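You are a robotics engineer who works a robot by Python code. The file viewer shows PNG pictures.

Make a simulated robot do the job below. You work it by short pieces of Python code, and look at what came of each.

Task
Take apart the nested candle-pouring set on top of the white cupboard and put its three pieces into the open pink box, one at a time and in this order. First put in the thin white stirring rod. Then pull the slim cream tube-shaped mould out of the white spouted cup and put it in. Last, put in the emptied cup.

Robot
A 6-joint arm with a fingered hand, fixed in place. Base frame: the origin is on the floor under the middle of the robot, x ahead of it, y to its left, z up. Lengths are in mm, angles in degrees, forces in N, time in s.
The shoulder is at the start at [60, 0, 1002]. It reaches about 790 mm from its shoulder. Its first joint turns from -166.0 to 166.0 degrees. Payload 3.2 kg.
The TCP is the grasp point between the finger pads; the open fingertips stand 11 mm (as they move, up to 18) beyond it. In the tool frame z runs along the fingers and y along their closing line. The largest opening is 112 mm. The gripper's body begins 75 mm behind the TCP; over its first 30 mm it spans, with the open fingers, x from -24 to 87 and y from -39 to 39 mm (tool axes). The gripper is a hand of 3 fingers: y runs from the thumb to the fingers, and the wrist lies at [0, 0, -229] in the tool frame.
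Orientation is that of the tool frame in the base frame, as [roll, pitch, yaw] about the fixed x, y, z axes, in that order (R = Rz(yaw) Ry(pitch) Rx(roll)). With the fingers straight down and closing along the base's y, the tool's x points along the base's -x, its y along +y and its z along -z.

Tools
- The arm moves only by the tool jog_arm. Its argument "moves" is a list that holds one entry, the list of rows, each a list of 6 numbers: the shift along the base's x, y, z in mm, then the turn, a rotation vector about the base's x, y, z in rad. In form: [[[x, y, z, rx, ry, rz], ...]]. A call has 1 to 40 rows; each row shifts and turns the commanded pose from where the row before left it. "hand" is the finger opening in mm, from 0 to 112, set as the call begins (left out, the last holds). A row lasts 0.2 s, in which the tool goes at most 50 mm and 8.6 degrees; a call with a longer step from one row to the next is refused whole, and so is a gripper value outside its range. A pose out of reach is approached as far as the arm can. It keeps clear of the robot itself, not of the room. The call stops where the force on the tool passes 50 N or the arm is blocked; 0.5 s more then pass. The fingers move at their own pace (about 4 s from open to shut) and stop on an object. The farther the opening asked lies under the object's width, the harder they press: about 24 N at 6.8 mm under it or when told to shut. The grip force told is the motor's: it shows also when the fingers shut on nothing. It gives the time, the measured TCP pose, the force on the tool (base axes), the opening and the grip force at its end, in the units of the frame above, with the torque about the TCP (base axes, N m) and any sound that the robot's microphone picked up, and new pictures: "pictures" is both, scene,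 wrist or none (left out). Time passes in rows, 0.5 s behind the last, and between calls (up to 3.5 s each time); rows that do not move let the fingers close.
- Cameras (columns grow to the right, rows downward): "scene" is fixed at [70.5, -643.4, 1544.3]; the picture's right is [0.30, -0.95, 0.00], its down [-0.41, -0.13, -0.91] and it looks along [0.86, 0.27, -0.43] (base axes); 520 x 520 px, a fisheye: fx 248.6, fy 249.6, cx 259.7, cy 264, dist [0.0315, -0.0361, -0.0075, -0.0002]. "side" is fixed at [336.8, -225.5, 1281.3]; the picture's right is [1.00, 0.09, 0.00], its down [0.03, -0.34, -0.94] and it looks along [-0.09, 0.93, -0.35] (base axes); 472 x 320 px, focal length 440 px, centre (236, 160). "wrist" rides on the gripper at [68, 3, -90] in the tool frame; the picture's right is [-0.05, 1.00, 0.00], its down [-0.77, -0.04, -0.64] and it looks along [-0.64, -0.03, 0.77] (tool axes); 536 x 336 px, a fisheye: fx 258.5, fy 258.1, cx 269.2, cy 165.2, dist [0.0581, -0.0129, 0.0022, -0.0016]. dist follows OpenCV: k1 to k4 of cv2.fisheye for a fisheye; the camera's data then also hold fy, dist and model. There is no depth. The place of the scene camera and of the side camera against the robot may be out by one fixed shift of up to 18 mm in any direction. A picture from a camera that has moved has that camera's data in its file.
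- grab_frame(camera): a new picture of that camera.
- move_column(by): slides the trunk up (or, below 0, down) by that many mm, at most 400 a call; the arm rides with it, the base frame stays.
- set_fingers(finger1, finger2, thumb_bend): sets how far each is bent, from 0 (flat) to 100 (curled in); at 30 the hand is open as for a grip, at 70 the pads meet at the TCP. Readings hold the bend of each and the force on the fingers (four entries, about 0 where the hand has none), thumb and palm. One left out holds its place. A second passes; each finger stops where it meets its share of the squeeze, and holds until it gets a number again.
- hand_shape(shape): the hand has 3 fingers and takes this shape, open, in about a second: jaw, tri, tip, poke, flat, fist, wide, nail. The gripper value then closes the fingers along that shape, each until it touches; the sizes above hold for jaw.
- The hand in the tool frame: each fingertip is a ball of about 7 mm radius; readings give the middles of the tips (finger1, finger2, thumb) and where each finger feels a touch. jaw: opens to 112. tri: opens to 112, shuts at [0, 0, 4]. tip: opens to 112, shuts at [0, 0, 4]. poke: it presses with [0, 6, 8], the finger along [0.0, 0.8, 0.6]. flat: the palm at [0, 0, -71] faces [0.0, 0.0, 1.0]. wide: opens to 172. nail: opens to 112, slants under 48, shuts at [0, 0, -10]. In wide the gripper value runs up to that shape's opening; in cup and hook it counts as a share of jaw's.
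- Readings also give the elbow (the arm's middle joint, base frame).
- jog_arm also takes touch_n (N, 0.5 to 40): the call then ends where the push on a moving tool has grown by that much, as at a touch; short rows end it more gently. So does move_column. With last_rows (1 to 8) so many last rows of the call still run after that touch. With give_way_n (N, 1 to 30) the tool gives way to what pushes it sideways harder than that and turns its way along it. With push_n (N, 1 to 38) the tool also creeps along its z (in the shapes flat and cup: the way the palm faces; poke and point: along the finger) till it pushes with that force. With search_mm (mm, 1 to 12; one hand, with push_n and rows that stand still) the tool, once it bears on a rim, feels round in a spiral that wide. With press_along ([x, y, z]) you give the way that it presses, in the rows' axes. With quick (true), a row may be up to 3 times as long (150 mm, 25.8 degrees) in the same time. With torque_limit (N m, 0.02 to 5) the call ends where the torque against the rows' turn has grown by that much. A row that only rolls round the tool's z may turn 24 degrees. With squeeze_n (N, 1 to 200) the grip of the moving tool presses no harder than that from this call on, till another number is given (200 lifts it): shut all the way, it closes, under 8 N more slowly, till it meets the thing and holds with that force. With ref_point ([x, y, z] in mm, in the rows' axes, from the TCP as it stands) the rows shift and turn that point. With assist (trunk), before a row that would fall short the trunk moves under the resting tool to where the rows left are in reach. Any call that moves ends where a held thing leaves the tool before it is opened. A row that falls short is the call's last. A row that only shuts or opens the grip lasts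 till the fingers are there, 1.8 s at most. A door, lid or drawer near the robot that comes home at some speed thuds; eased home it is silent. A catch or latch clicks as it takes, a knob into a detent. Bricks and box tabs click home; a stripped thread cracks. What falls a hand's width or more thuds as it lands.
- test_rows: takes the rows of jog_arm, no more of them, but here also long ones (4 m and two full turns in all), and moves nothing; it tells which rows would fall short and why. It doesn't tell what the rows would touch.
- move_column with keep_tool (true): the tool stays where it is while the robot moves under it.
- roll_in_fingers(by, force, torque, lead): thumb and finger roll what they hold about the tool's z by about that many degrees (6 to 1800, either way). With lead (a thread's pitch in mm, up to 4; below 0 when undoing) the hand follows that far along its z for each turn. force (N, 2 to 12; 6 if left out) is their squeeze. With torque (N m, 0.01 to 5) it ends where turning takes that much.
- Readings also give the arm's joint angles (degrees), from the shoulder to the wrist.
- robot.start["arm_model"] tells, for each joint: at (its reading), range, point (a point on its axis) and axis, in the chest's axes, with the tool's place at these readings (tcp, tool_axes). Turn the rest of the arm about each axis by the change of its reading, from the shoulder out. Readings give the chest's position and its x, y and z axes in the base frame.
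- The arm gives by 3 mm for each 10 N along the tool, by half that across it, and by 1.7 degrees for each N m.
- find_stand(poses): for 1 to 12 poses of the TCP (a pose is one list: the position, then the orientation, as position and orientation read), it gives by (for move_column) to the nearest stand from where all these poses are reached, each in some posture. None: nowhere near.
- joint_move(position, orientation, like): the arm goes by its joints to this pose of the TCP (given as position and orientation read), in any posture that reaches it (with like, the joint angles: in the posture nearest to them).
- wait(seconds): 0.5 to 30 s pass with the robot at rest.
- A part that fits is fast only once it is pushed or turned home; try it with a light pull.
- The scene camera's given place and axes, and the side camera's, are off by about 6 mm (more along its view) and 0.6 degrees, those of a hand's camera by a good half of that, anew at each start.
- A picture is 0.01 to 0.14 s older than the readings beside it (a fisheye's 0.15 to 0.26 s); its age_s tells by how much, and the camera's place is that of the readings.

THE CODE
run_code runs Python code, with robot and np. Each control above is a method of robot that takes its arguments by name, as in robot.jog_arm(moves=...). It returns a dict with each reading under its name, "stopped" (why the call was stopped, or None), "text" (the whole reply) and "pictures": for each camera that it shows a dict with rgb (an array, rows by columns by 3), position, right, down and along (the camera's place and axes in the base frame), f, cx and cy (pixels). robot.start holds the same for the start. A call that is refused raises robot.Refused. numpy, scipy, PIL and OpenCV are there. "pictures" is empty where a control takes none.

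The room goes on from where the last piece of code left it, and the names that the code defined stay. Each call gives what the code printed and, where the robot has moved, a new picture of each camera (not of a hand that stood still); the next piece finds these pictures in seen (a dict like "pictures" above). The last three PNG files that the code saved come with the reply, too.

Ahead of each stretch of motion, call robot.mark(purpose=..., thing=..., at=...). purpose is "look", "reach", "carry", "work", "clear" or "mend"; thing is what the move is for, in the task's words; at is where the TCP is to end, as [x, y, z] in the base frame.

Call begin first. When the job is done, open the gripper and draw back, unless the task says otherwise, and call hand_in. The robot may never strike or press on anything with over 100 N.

Request:
begin()

```text
The code runs in /workdir/runs/start0.
t: 0.0
position: [286.2, 254.3, 1184.5]
orientation: [179.9, 0.0, -179.9]
wrist_force: [-0.4, 0.5, -0.2]
ft_torque: [0.0, 0.02, 0.0]
gripper_width: 112.0
grasp_force: 0.0
shape: jaw
bend: [30.0, 30.0, 30.0]
finger forces: [0.0, 0.1, 0.0, 0.1, 0.1, 0.0]
fingertips: [[9.9, 63.0, 4.6], [-10.1, 61.8, 4.2], [-0.1, -62.7, 3.3]]
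joint angles: [-48.1, 16.0, 0.0, 50.1, -62.3, 150.7, -104.2]
elbow: [139.2, 85.2, 1276.7]
trunk travel left (down, up): [-485.0, 105.0]
chest position: [0.5, 2.0, 1002.3]
chest axes: [[1.0, 0.0004, 0.0], [-0.0004, 1.0, -0.0001], [0.0, 0.0001, 1.0]]
at 0 s; pictures: scene, wrist, side
```

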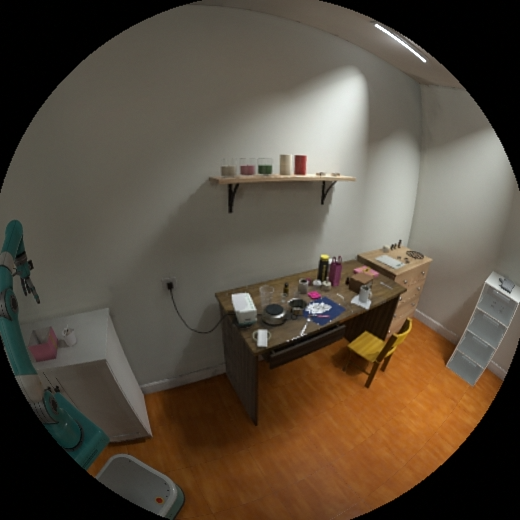

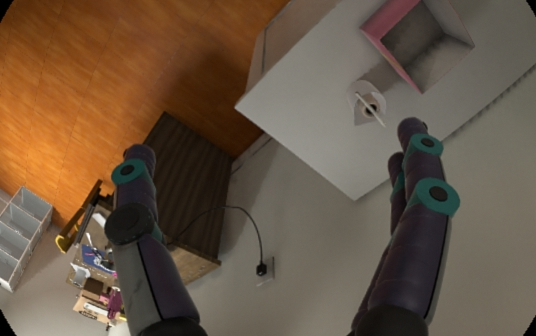

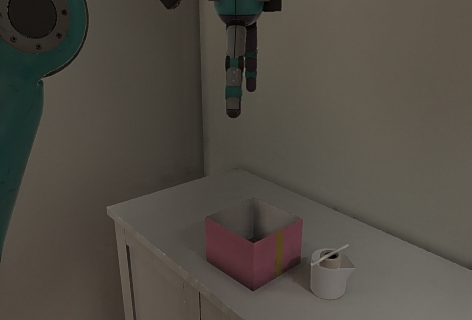

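```python
from PIL import Image
import cv2
s=robot.start
print(s.keys())
for k,p in s['pictures'].items():
    print(k,{a:(b if a!='rgb' else b.shape) for a,b in p.items()})
print(s['arm_model'])
def crop(p,box,z,name,gain=1.0):
    im=np.clip(p['rgb'].astype(float)*gain,0,255).astype(np.uint8)
    x0,y0,x1,y1=box
    im=cv2.resize(im[y0:y1,x0:x1],None,fx=z,fy=z,interpolation=cv2.INTER_CUBIC)
    Image.fromarray(im).save(name)
crop(s['pictures']['side'],(190,180,370,320),6,'side.png',1.8)
crop(s['pictures']['wrist'],(330,0,490,140),7,'wrist.png',1.5)
crop(s['pictures']['scene'],(10,300,130,390),8,'scene.png',1.5)
```

```text
dict_keys(['stopped', 'text', 't', 'position', 'orientation', 'wrist_force', 'ft_torque', 'gripper_width', 'grasp_force', 'shape', 'bend', 'finger forces', 'fingertips', 'joint angles', 'elbow', 'trunk travel left (down, up)', 'chest position', 'chest axes', 'pictures', 'arm_model'])
scene {'position': array([  70.5, -643.4, 1544.3]), 'right': array([ 0.3037, -0.9528,  0.    ]), 'down': array([-0.4054, -0.1292, -0.905 ]), 'along': array([ 0.8622,  0.2748, -0.4255]), 'f': 248.6, 'cx': 259.7, 'cy': 264.0, 'fy': 249.6, 'dist': array([ 0.0315, -0.0361, -0.0075, -0.0002]), 'model': 'fisheye', 'age_s': 0.21, 'rgb': (520, 520, 3)}
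wrist {'position': array([ 219.8,  255.5, 1274.9]), 'right': array([0.0471, 0.9989, 0.0029]), 'down': array([ 0.771 , -0.0382,  0.6356]), 'along': array([ 0.6351, -0.0277, -0.7719]), 'f': 258.5, 'cx': 269.2, 'cy': 165.2, 'fy': 258.1, 'dist': array([ 0.0581, -0.0129,  0.0022, -0.0016]), 'model': 'fisheye', 'age_s': 0.212, 'rgb': (336, 536, 3)}
side {'position': array([ 336.8, -225.5, 1281.3]), 'right': array([0.9956, 0.0938, 0.    ]), 'down': array([ 0.0325, -0.3446, -0.9382]), 'along': array([-0.088 ,  0.934 , -0.3462]), 'f': 439.6, 'cx': 236.0, 'cy': 160.0, 'age_s': 0.106, 'rgb': (320, 472, 3)}
{'at': [-48.1, 16.04, 0.0, 50.1, -62.33, 150.68, -104.24], 'range': [[-164.0, 164.0], [-84.0, 118.0], [0.0, 0.0], [2.0, 147.0], [-164.0, 164.0], [-164.0, 164.0], [-172.0, 172.0]], 'point': [[60.0, -0.1, -152.2], [60.0, -0.1, 0.1], [76.4, 18.1, 85.3], [136.4, 84.9, 274.9], [178.3, 131.6, 339.8], [286.8, 252.6, 411.6], [286.8, 252.7, 341.6]], 'axis': [[0.0, 0.0001, -1.0], [-0.7444, 0.6678, 0.0001], [0.0, 0.0, 0.0], [-0.7444, 0.6678, 0.0001], [0.6108, 0.6808, 0.4044], [0.2133, 0.8399, -0.4991], [-0.0002, 0.0013, -1.0]], 'slides': [False, False, False, False, False, False, False], 'tcp': [286.8, 252.9, 182.9], 'tool_axes': [[-1.0, 0.0004, 0.0002], [0.0004, 1.0, 0.0013], [-0.0002, 0.0013, -1.0]]}
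at 0 s; pictures: side.png, wrist.png, scene.png
```

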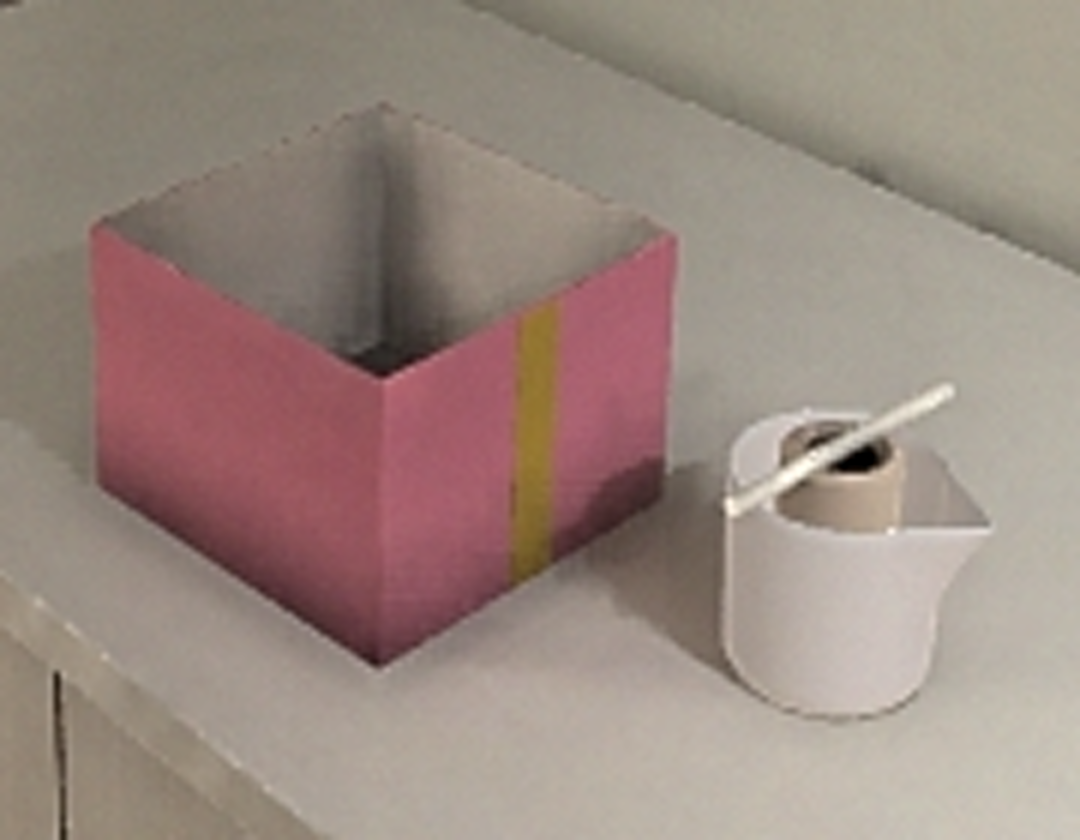

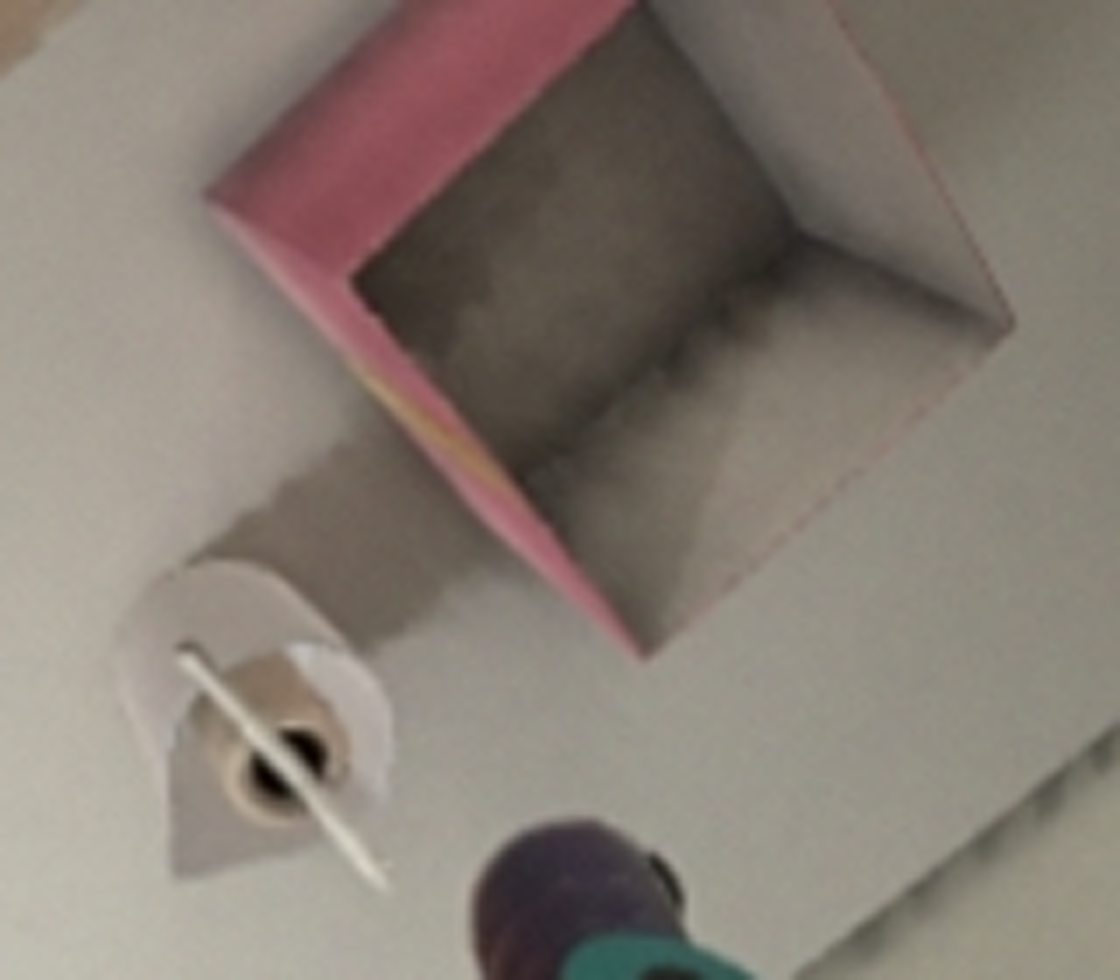

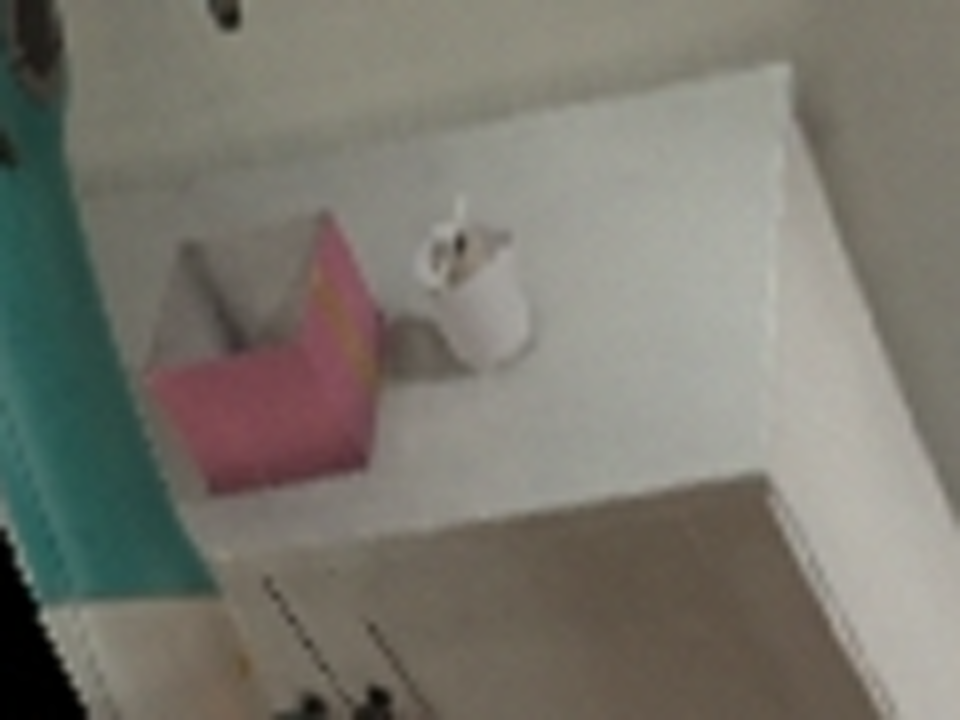

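```python
from scipy.spatial.transform import Rotation as Rot
from scipy.optimize import least_squares
def ray(p,u,v):
    if p.get('model')=='fisheye':
        K=np.array([[p['f'],0,p['cx']],[0,p['fy'],p['cy']],[0,0,1.]])
        x,y=cv2.fisheye.undistortPoints(np.array([[[u,v]]],float),K,np.array(p['dist'],float))[0,0]
    else:
        x=(u-p['cx'])/p['f'];y=(v-p['cy'])/p['f']
    d=p['along']+x*p['right']+y*p['down']
    return np.array(p['position'],float),d/np.linalg.norm(d)
def proj(p,X):
    X=np.atleast_2d(X)-p['position']
    x=X@p['right'];y=X@p['down'];z=X@p['along']
    if p.get('model')=='fisheye':
        r=np.hypot(x,y)+1e-12;th=np.arctan2(r,z);k=p['dist']
        td=th*(1+k[0]*th**2+k[1]*th**4+k[2]*th**6+k[3]*th**8)
        return np.c_[p['cx']+p['f']*td*x/r,p['cy']+p['fy']*td*y/r]
    return np.c_[p['cx']+p['f']*x/z,p['cy']+p['f']*y/z]
def tri(rs):
    A=np.zeros((3,3));b=np.zeros(3)
    for o,d in rs:
        M=np.eye(3)-np.outer(d,d);A+=M;b+=M@o
    X=np.linalg.solve(A,b)
    return X,[np.linalg.norm(np.cross(X-o,d)) for o,d in rs]
def onz(r,z):
    o,d=r;return o+d*(z-o[2])/d[2]
def un(box,z,u,v): return box[0]+(u+.5)/z-.5, box[1]+(v+.5)/z-.5
P0=s['pictures']
S=lambda u,v: ray(P0['side'],*un((190,180),6,u,v))
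W=lambda u,v: ray(P0['wrist'],*un((330,0),7,u,v))
C=lambda u,v: ray(P0['scene'],*un((10,300),8,u,v))
np.set_printoptions(precision=1,suppress=True)
pts={'box near top':(S(385,380),W(350,280),C(303,345)),
'box near bot':(S(380,668),W(205,195),C(365,467)),
'box right top':(S(678,233),W(645,660),C(327,212)),
'box far top':(S(385,102),W(1015,323),C(186,242)),
'rod near':(S(730,510),W(183,655),C(440,290)),
'rod far':(S(952,388),W(385,888),C(463,198)),
'spout':(S(992,526),W(173,880),C(515,236)),
'mould top':(S(842,452),W(287,762),C(460,245)),
}
for k,r in pts.items():
    print(k,tri(r[:2]),tri(r))
def avg(cam,n=8):
    fs=[robot.grab_frame(camera=cam) for i in range(n)]
    ps=[f['pictures'][cam] for f in fs]
    p=dict(ps[-1]);p['rgb']=np.mean([q['rgb'].astype(float) for q in ps],0)
    return p
A_side=avg('side');A_wr=avg('wrist')
crop(A_side,(300,235,364,305),14,'side.png',1.8)
crop(A_wr,(338,70,402,134),14,'wrist.png',1.5)
crop(A_side,(180,0,300,130),7,'hand.png',2.2)
```

```text
box near top (array([302.4, 419.3, 893.2]), [np.float64(3.786647435572719), np.float64(3.786647435572708)]) (array([304.8, 415.3, 900. ]), [np.float64(2.7847686103916875), np.float64(7.39494468279052), np.float64(6.7684669803512385)])
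box near bot (array([301.9, 416.4, 798.7]), [np.float64(4.359188811935009), np.float64(4.359188811935031)]) (array([303. , 411.8, 809.5]), [np.float64(5.674646454837265), np.float64(7.086481267984551), np.float64(6.5120137453754525)])
box right top (array([389.6, 514.4, 893.6]), [np.float64(2.7461329541930906), np.float64(2.7461329541931128)]) (array([389.7, 509.5, 901.8]), [np.float64(3.8988411181920726), np.float64(6.091658633067583), np.float64(7.190261213633096)])
box far top (array([292.4, 604.1, 892.5]), [np.float64(3.5467821070039918), np.float64(3.546782107003917)]) (array([295.8, 589.9, 905.7]), [np.float64(4.571748017382625), np.float64(9.184739720431118), np.float64(9.77261761746284)])
rod near (array([400.2, 397.8, 871.5]), [np.float64(1.6049936220999725), np.float64(1.604993622099956)]) (array([401.7, 394.7, 879.3]), [np.float64(4.068128723095847), np.float64(6.1109264492895266), np.float64(8.623019188146129)])
rod far (array([468.9, 466.2, 871.9]), [np.float64(2.1205605799786493), np.float64(2.1205605799786476)]) (array([469.9, 463.8, 877.5]), [np.float64(2.3683361659361934), np.float64(5.8370967196868), np.float64(7.266740072832409)])
spout (array([471.5, 407.3, 863.6]), [np.float64(2.7984304268916302), np.float64(2.7984304268916707)]) (array([472. , 405.4, 869.4]), [np.float64(2.3331265149791136), np.float64(6.1622789377089076), np.float64(6.728329104990965)])
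mould top (array([432.8, 431.7, 869.3]), [np.float64(3.0432075336354574), np.float64(3.0432075336353357)]) (array([436.3, 428.9, 874.8]), [np.float64(2.1988532276623878), np.float64(8.648360474340349), np.float64(10.656379645639802)])
at 0 s; pictures: side.png, wrist.png, hand.png
```

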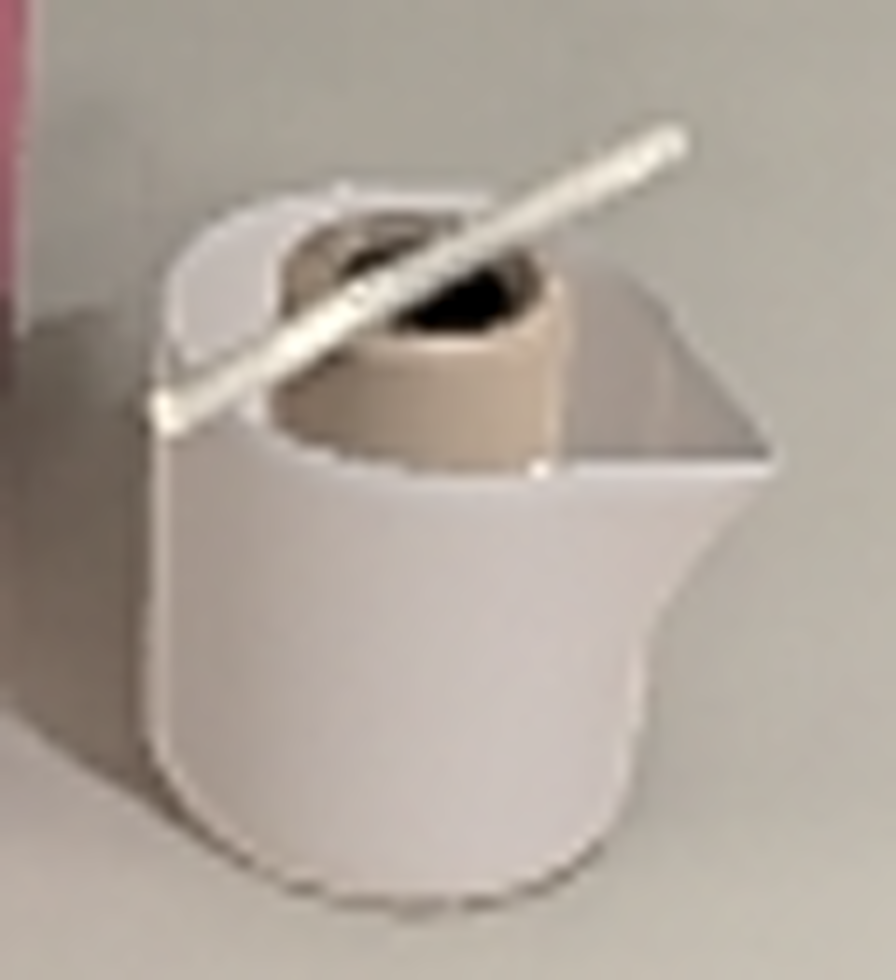

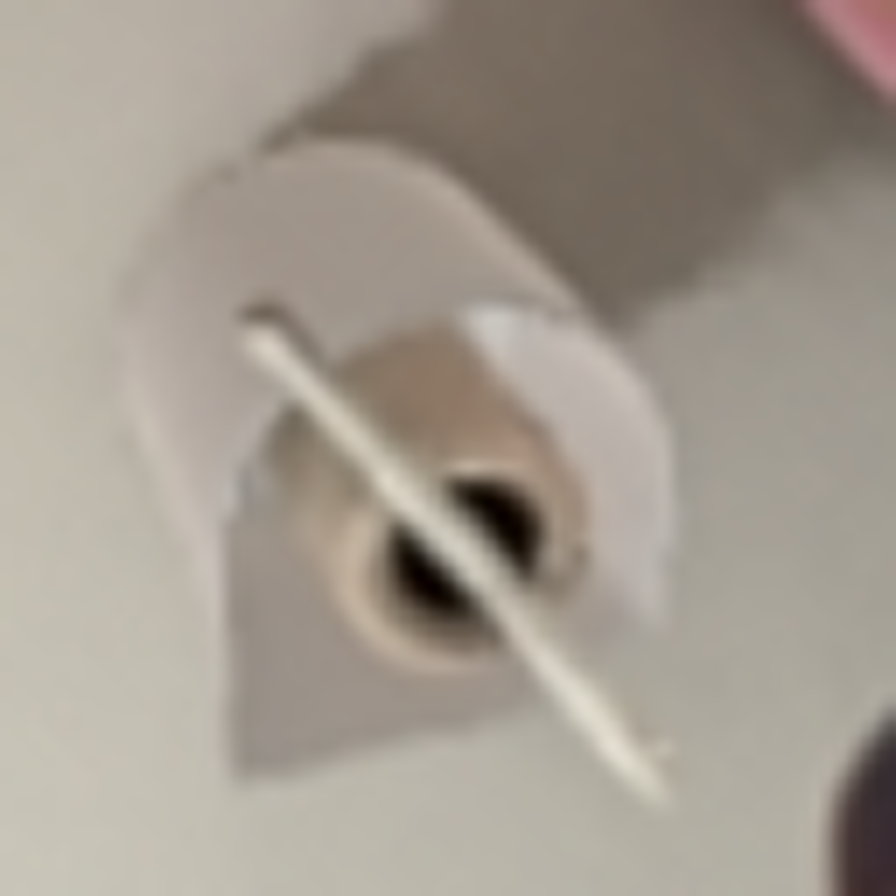

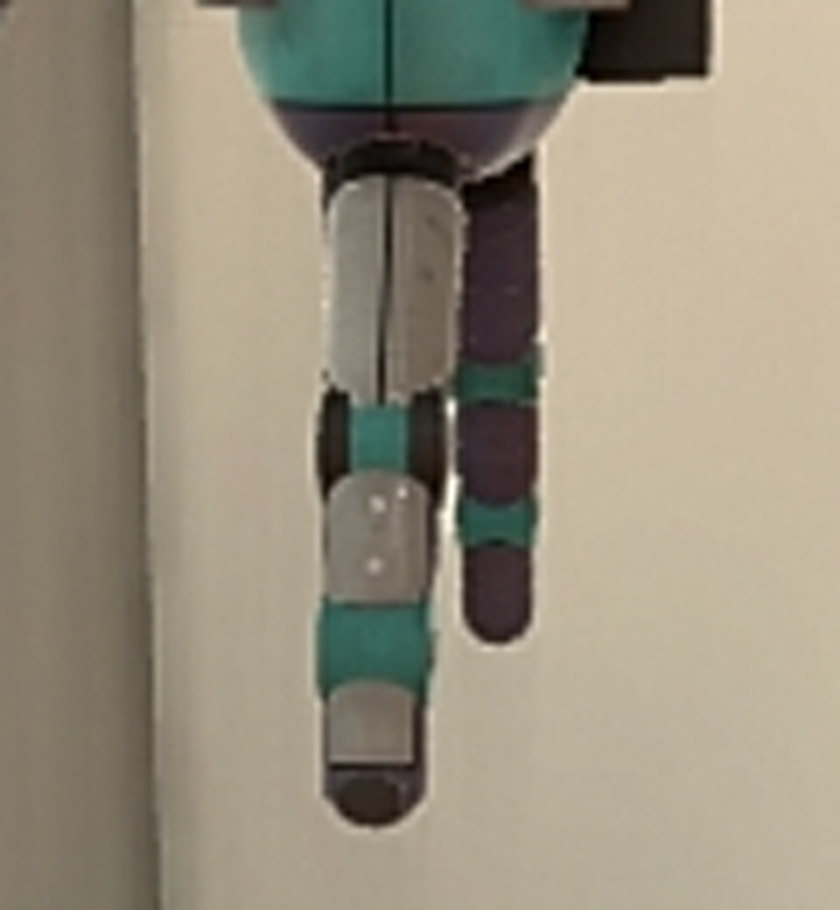

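```python
last=s
def pose(r=None):
    r=r or last
    return np.array(r['position'],float),Rot.from_euler('xyz',r['orientation'],degrees=True)
def Rdown(a):  # tool down, turned by a deg about z from the start pose
    return Rot.from_euler('z',a,degrees=True)*Rot.from_euler('xyz',[180,0,180],degrees=True)
def rows_path(pts,R1=None,step=35,astep=6,rad=40,p0=None,R0=None,nmin=2,rspan=(0,1)):
    pp,RR=pose()
    p0=pp if p0 is None else p0; R0=RR if R0 is None else R0
    R1=R0 if R1 is None else R1
    P=[p0]+[np.array(q,float) for q in pts]
    dense=[P[0]]
    for i in range(1,len(P)-1):
        a,b,c=P[i-1],P[i],P[i+1]
        la,lc=np.linalg.norm(a-b),np.linalg.norm(c-b)
        r=min(rad,la*.49,lc*.49)
        q0=b+(a-b)/la*r;q1=b+(c-b)/lc*r
        for t in np.linspace(0,1,15): dense.append((1-t)**2*q0+2*t*(1-t)*b+t*t*q1)
    dense.append(P[-1]);dense=np.array(dense)
    L=np.r_[0,np.cumsum(np.linalg.norm(np.diff(dense,axis=0),axis=1))]
    rv=(R1*R0.inv()).as_rotvec()
    n=int(max(nmin,np.ceil(1.5*L[-1]/step),np.ceil(1.5*np.degrees(np.linalg.norm(rv))/astep/(rspan[1]-rspan[0]))))
    t=np.linspace(0,1,n+1);e=3*t**2-2*t**3
    Q=np.c_[[np.interp(e*L[-1],L,dense[:,k]) for k in range(3)]].T
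    er=np.clip((e-rspan[0])/(rspan[1]-rspan[0]),0,1)
    return [list(map(float,np.r_[Q[i+1]-Q[i],rv*(er[i+1]-er[i])])) for i in range(n)]
def show(r):
    for k in ['stopped','t','position','orientation','wrist_force','ft_torque','gripper_width','grasp_force','bend','finger forces','fingertips','joint angles']:
        print(k,r.get(k))
    for k in r:
        if k not in s: print('+',k,r[k])
def jog(rows,**kw):
    global last
    last=robot.jog_arm(moves=[rows],**kw);show(last);return last
rows=rows_path([[415,410,970]],Rdown(45),step=45)
print(len(rows),robot.test_rows(moves=[rows])['text'])
robot.mark(purpose='reach',thing='thin white stirring rod',at=[415,410,970])
jog(rows,hand=90)
B_wr=avg('wrist');B_side=avg('side');B_r=last
crop(B_wr,(0,0,536,336),2.5,'wrist.png',1.4)
crop(B_side,(190,120,400,320),5,'side.png',1.8)
```

```text
12 would fall short: row 10, 11 (row 10: the arm is stretched; short by 12.0 mm and 2.0 degrees; the last pose is in reach with the trunk moved by 50.0 mm; with assist the robot looks for a place from which the rows are in reach)
fingertips at the last pose, as now bent (base frame): [[365.0, 446.0, 966.0], [379.0, 460.0, 966.0], [460.0, 364.0, 967.0]]
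stopped None
t 2.5
position [399.5, 390.6, 993.8]
orientation [179.8, 0.3, -140.6]
wrist_force [-0.4, 0.2, -0.3]
ft_torque [0.03, 0.02, 0.04]
gripper_width 89.9
grasp_force 0.1
bend [38.0, 38.0, 38.0]
finger forces [0.1, 0.0, 0.1, 0.1, 0.0, 0.1]
fingertips [[9.8, 52.1, 4.8], [-10.2, 51.6, 4.9], [0.7, -52.6, 3.7]]
joint angles [-49.0, 62.7, 0.0, 9.0, -52.5, 138.1, -133.1]
+ out of reach, approached as far as the arm can row 10 (row 10: the arm is stretched; short by 13.0 mm and 2.0 degrees)
+ joints allow a turn about the tool's z of [310.0, -40.0]
at 3 s; pictures: scene, wrist, side, wrist.png, side.png
```

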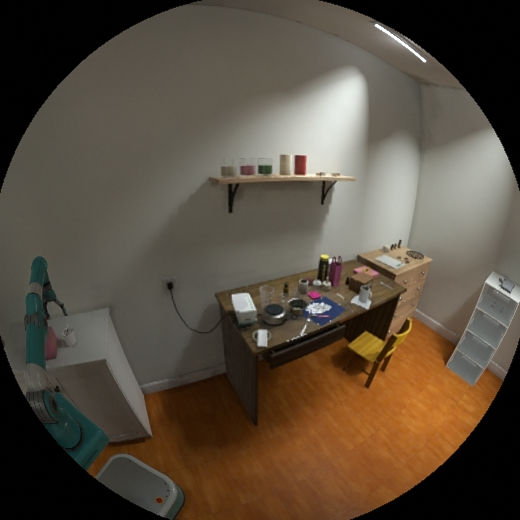

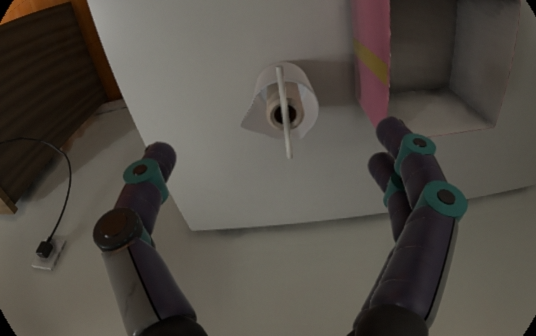

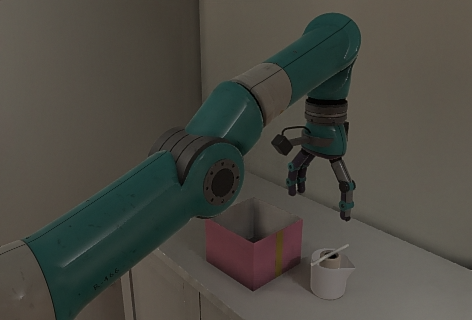

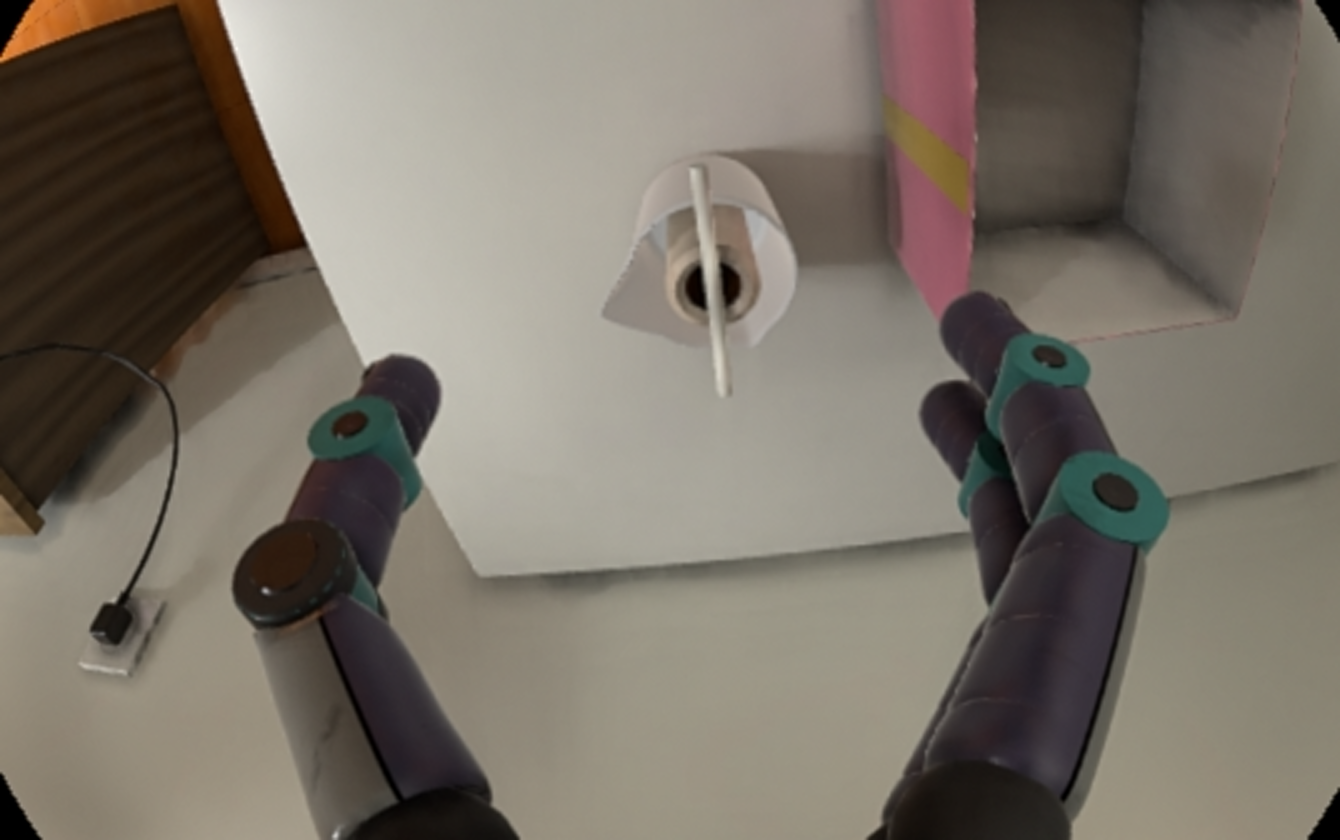

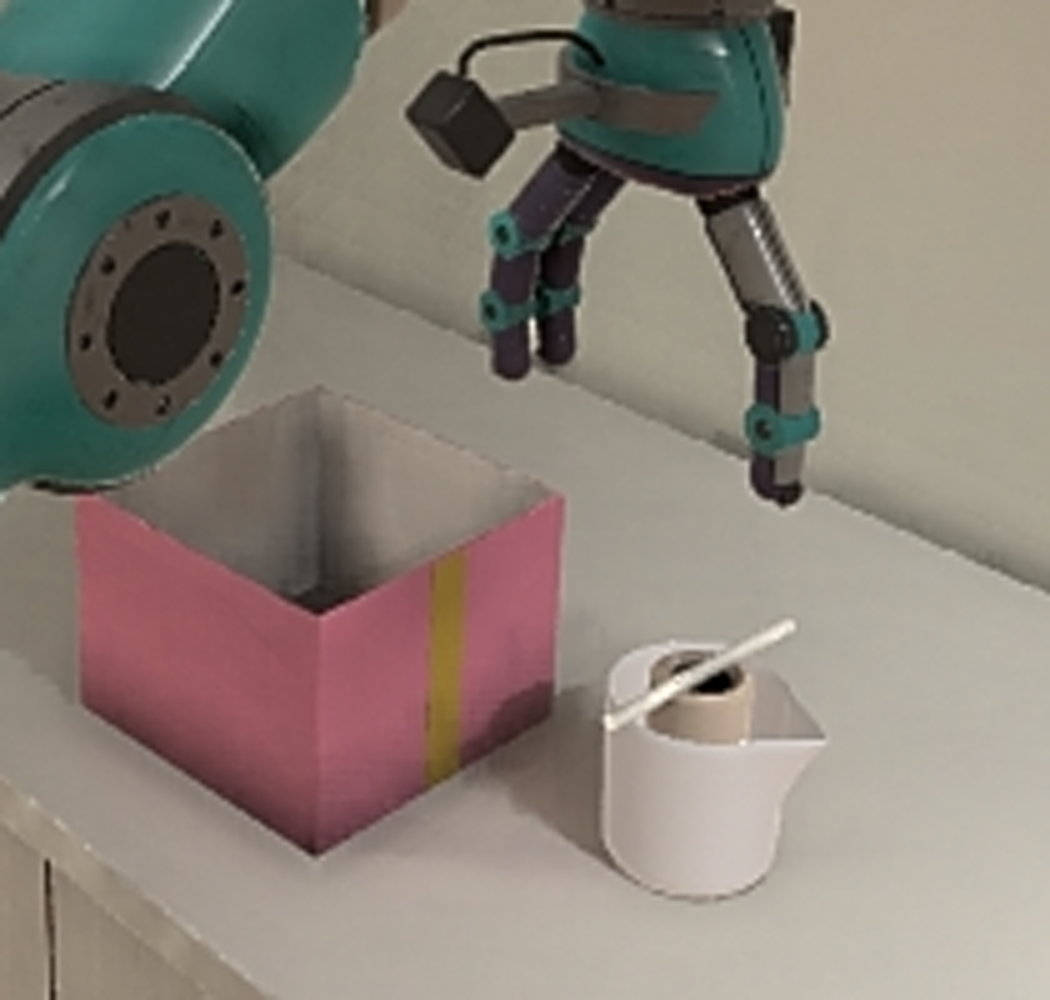

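```python
print({a:b for a,b in B_wr.items() if a!='rgb'})
print(last['text'])
def tips_world(r):
    p,R=pose(r);return p+R.apply(np.array(r['fingertips']))
def overlay(p,box,z,name,gain=1.5,pts=(),lines=()):
    im=np.clip(p['rgb'].astype(float)*gain,0,255).astype(np.uint8)
    x0,y0,x1,y1=box
    im=cv2.resize(im[y0:y1,x0:x1],None,fx=z,fy=z,interpolation=cv2.INTER_CUBIC)
    f=lambda X:(proj(p,X)-[x0,y0]+.5)*z-.5
    for X in pts:
        u=f(X)[0];cv2.drawMarker(im,(int(round(u[0])),int(round(u[1]))),(255,0,0),cv2.MARKER_CROSS,14,1)
    cols=[(255,0,0),(0,160,0),(0,0,255),(255,128,0),(0,200,200),(200,0,200)]
    for i,Ln in enumerate(lines):
        cv2.polylines(im,[np.round(f(np.array(Ln))*16).astype(np.int32)],False,cols[i%6],1,cv2.LINE_AA,4)
    Image.fromarray(im).save(name)
crop(B_wr,(230,55,330,165),10,'wrist.png',1.5)
overlay(B_side,(270,160,370,230),10,'side.png',2.0,pts=tips_world(B_r))
overlay(B_wr,(120,100,440,220),4,'tips.png',1.8,pts=tips_world(B_r))
print(proj(A_side,tips_world(s)),un((180,0),7,374,778),un((180,0),7,497,610))
```

```text
{'position': array([ 345.8,  349.7, 1081.7]), 'right': array([-0.6,  0.8,  0. ]), 'down': array([0.6, 0.5, 0.6]), 'along': array([ 0.5,  0.4, -0.8]), 'f': 258.5, 'cx': 269.2, 'cy': 165.2, 'fy': 258.1, 'dist': array([ 0.1, -0. ,  0. , -0. ]), 'model': 'fisheye', 'age_s': 0.186}
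t: 2.5
position: [399.5, 390.6, 993.8]
orientation: [179.8, 0.3, -140.6]
wrist_force: [-0.4, 0.2, -0.3]
ft_torque: [0.03, 0.02, 0.04]
gripper_width: 89.9
grasp_force: 0.1
shape: jaw
bend: [38.0, 38.0, 38.0]
finger forces: [0.1, 0.0, 0.1, 0.1, 0.0, 0.1]
fingertips: [[9.8, 52.1, 4.8], [-10.2, 51.6, 4.9], [0.7, -52.6, 3.7]]
joint angles: [-49.0, 62.7, 0.0, 9.0, -52.5, 138.1, -133.1]
elbow: [242.1, 210.7, 1107.2]
out of reach, approached as far as the arm can: row 10 (row 10: the arm is stretched; short by 13.0 mm and 2.0 degrees)
joints allow a turn about the tool's z of: [310.0, -40.0]
trunk travel left (down, up): [-485.0, 105.0]
chest position: [0.4, 2.0, 1002.3]
chest axes: [[1.0, 0.0, 0.0001], [0.0, 1.0, -0.0001], [-0.0001, 0.0001, 1.0]]
[[228.4  84.5]
 [244.4  84.7]
 [224.7 107.3]] (233.0, 110.71428571428571) (250.57142857142856, 86.71428571428571)
at 3 s; pictures: wrist.png, side.png, tips.png
```

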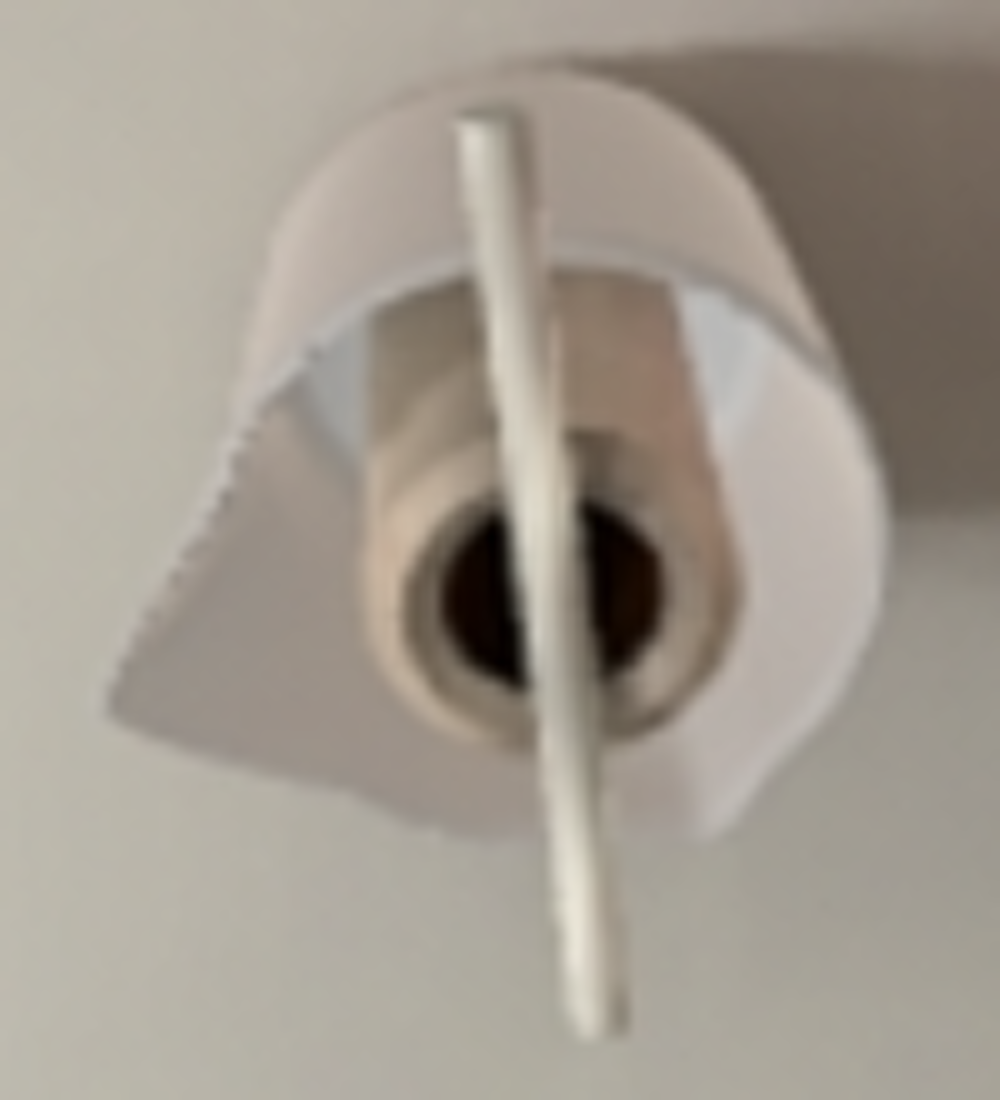

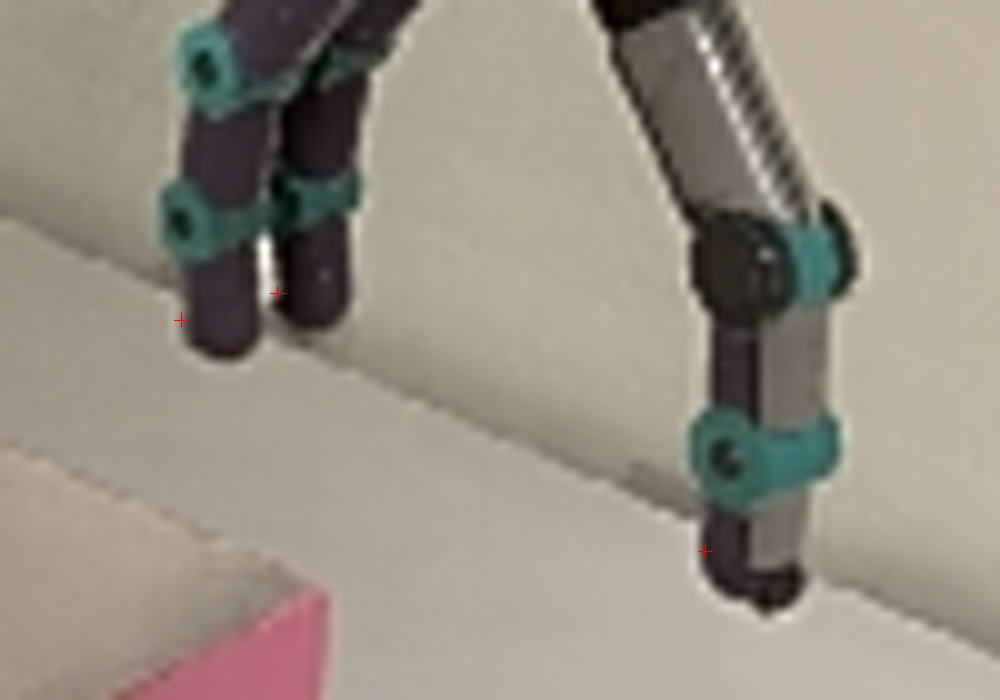

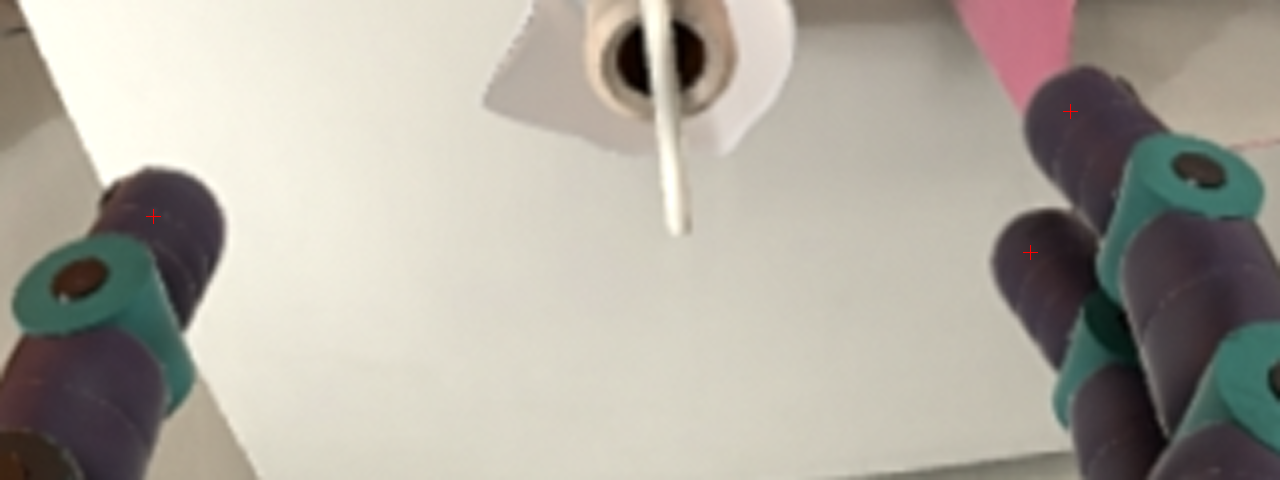

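```python
def corr(p,c):
    q=dict(p);M=np.c_[p['right'],p['down'],p['along']]
    q['position']=p['position']+M@c[:3]
    M2=M@Rot.from_rotvec(np.radians(c[3:])).as_matrix()
    q['right'],q['down'],q['along']=M2.T
    return q
views={'S':(A_side,'s'),'A':(A_wr,'w'),'B':(B_wr,'w'),'C':(P0['scene'],'c')}
tA=tips_world(s);tB=tips_world(B_r)
known=[('S',tA[2],(233,110.7),1),('S',tA[1],(250.6,86.7),1),
('S',tB[0],un((270,160),10,223,325),.7),('S',tB[1],un((270,160),10,314,296),.7),('S',tB[2],un((270,160),10,747,557),.7),
('B',tB[0],un((120,100),4,1081,123),1.2),('B',tB[1],un((120,100),4,1044,261),1.2),('B',tB[2],un((120,100),4,163,229),1.2)]
s6=lambda u,v:un((190,180),6,u,v);s14=lambda u,v:un((300,235),14,u,v)
a7=lambda u,v:un((330,0),7,u,v);a14=lambda u,v:un((338,70),14,u,v)
b10=lambda u,v:un((230,55),10,u,v);b25=lambda u,v:un((0,0),2.5,u,v);c8=lambda u,v:un((10,300),8,u,v)
obs={'rodn':{'S':s14(168,412),'A':a14(255,325),'B':b10(492,122)},
'rodf':{'S':s14(677,140),'A':a14(663,792),'B':b10(597,1022),'C':c8(463,200)},
'spout':{'S':s14(778,466),'A':a14(236,780),'B':b10(106,712),'C':c8(515,236)},
'mtop':{'S':s14(422,278),'A':a14(465,555),'B':b10(568,592)},
'bnt':{'S':s6(385,380),'A':a7(350,280),'C':c8(303,345)},
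'bnb':{'S':s6(380,668),'A':a7(205,195),'C':c8(365,467)},
'brt':{'S':s6(678,233),'A':a7(645,660),'C':c8(327,212)},
'bft':{'S':s6(385,102),'A':a7(1015,323),'B':b25(1237,317),'C':c8(186,242)},
'brb':{'S':s6(663,497),'B':b25(892,245)},
'cfar':{'A':(355,200.5),'B':b25(480,577),'C':c8(790,63)},
'cnear':{'A':(234.5,107.5),'C':c8(765,465)},
}
def BA(verbose=True):
    global cc,X
    names=list(obs)
    X0=[tri([ray(views[v][0],*uv) for v,uv in obs[n].items()])[0] for n in names]
    pri={'s':[12]*3+[.5]*3,'w':[2,2,3]+[.3]*3,'c':[12]*3+[.5]*3}
    def res(x):
        c={'s':x[:6],'w':x[6:12],'c':x[12:18]}
        V={k:corr(p,c[t]) for k,(p,t) in views.items()}
        r=[c[t]/pri[t] for t in c]
        for v,Xk,uv,sg in known: r.append((proj(V[v],Xk)[0]-uv)/sg)
        for i,n in enumerate(names):
            for v,uv in obs[n].items(): r.append((proj(V[v],x[18+3*i:21+3*i])[0]-uv)/({'C':.8,'S':.5,'A':.6,'B':.8}.get(v,1.3)))
        return np.concatenate(r)
    f=least_squares(res,np.r_[np.zeros(18),np.ravel(X0)],loss='soft_l1')
    cc={'s':f.x[:6],'w':f.x[6:12],'c':f.x[12:18]}
    sd=np.sqrt(np.diag(np.linalg.inv(f.jac.T@f.jac)))
    X={n:f.x[18+3*i:21+3*i] for i,n in enumerate(names)}
    print(cc,f.cost)
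    for i,n in enumerate(names): print(n,X[n],sd[18+3*i:21+3*i],{v:proj(corr(views[v][0],cc[views[v][1]]),X[n])[0]-uv for v,uv in obs[n].items()})
    print([proj(corr(views[v][0],cc[views[v][1]]),Xk)[0]-uv for v,Xk,uv,sg in known])
BA()
```

```text
{'s': array([-7.5, -3.7, -8. , -0.2, -0.1,  0.1]), 'w': array([-1.3, -1.3,  0.2, -0.1, -0.1,  0.1]), 'c': array([ 1.8,  6.4, -5.7, -0.1, -0.1, -0.3])} 7.260151503994562
rodn [395.1 394.7 874.4] [0.8 1.  1.7] {'S': array([ 0.3, -0.1]), 'A': array([ 0.4, -0.3]), 'B': array([-0.2, -0.3])}
rodf [462.7 461.1 874.4] [1.2 1.6 2. ] {'S': array([0., 0.]), 'A': array([-0.3, -0.3]), 'B': array([0.1, 0.3]), 'C': array([-0. , -0.2])}
spout [466.8 403.4 865. ] [1.1 1.2 1.8] {'S': array([-0.2,  0.1]), 'A': array([-0.1,  0.1]), 'B': array([0. , 0.2]), 'C': array([ 0.3, -0. ])}
mtop [427.1 427.5 873.3] [1.  1.5 2. ] {'S': array([-0.2,  0.1]), 'A': array([ 0.4, -0.5]), 'B': array([-0.8,  0.4])}
bnt [297.8 414.6 896.5] [0.9 1.7 2. ] {'S': array([-0.1,  0.1]), 'A': array([0. , 0.2]), 'C': array([-0.5, -0.3])}
bnb [297.4 412.4 801. ] [1.1 2.  2.6] {'S': array([-0.2, -0. ]), 'A': array([0.1, 0.3]), 'C': array([0.6, 0.3])}
brt [384.  507.2 898.2] [1.1 2.4 2.1] {'S': array([-0., -0.]), 'A': array([ 0., -0.]), 'C': array([ 0.5, -0.1])}
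bft [287.9 593.8 898.4] [1.  2.9 2.3] {'S': array([-0. ,  0.1]), 'A': array([-0.1,  0.1]), 'B': array([0.1, 0.1]), 'C': array([-0.6,  0.5])}
brb [384.2 508.6 801.3] [1.  2.4 2.9] {'S': array([ 0.1, -0. ]), 'B': array([ 0.1, -0.1])}
cfar [749.7 467.9 800. ] [7.8 3.8 6.1] {'A': array([-0.5,  0.1]), 'B': array([0.5, 0.1]), 'C': array([-0.2, -0.2])}
cnear [453.  173.2 800.9] [3.2 1.7 5.4] {'A': array([0. , 0.1]), 'C': array([-0.1,  0.2])}
[array([-0.3, -0.1]), array([-0.1,  0.5]), array([ 0.3, -0.1]), array([0.6, 0. ]), array([ 0.2, -0.4]), array([ 0.5, -0.3]), array([-0.5,  0.1]), array([ 0.1, -0.6])]
at 3 s; pictures: none, as the robot has not moved
```

```python
def circ(c,r,z):
    t=np.linspace(0,2*np.pi,60);return np.c_[c[0]+r*np.cos(t),c[1]+r*np.sin(t),np.full(60,z)]
Sc=corr(A_side,cc['s']);Bc=corr(B_wr,cc['w']);Ac=corr(A_wr,cc['w'])
for nm,pts_,z in [('rim',[(240,420),(320,325),(430,260),(600,245),(720,280),(830,385),(888,520),(850,670),(770,765),(715,835),(480,835),(350,795)],865),('mould',[(362,590),(748,590),(400,700),(530,755),(690,705),(590,425),(440,470)],871),('hole',[(440,595),(662,595),(590,500),(520,688)],870)]:
    Q=np.array([onz(ray(Bc,*b10(*u)),z) for u in pts_])
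    f=least_squares(lambda x:np.hypot(Q[:,0]-x[0],Q[:,1]-x[1])-x[2],[428,428,20]);print(nm,f.x,f.fun)
c=(427,427.5)
lines=[circ(c,29,865),circ(c,30,801),circ(c,16.5,872),circ(c,10,872),[X['rodn'],X['rodf']]]
overlay(Sc,(300,235,364,305),14,'side.png',1.8,lines=lines)
overlay(Bc,(230,55,330,165),10,'wrist.png',1.5,lines=lines)
overlay(Ac,(338,70,402,134),14,'wa.png',1.5,lines=lines)
X['blt']=onz(ray(Sc,*s6(92,230)),897.5)
print(X['blt'],onz(ray(Sc,*s6(98,487)),801))
for a,b in [('bnt','brt'),('brt','bft'),('blt','bft'),('bnt','blt')]:
    d=X[b]-X[a];print(a,b,np.linalg.norm(d),np.degrees(np.arctan2(d[1],d[0])))
```

```text
rim [428.5 427.9  32.1] [ 0.   0.1  0.5  0.2  0.2 -0.8 -0.1 -0.6 -0.7  2.9 -1.2 -0.4]
mould [428.4 428.2  17.5] [ 0.2  0.2  0.4 -0.4 -0.2  0.2 -0.6]
hole [428.8 428.1  10.3] [-0. -0.  0.  0.]
[201.8 494.2 897.5] [200.4 498.1 801. ]
bnt brt 126.59238768579738 47.06702695101055
brt bft 129.36646326343288 137.96942964574808
blt bft 131.7390477931565 49.15958062535484
bnt blt 124.74624256051855 140.33191100070061
at 3 s; pictures: side.png, wrist.png, wa.png
```

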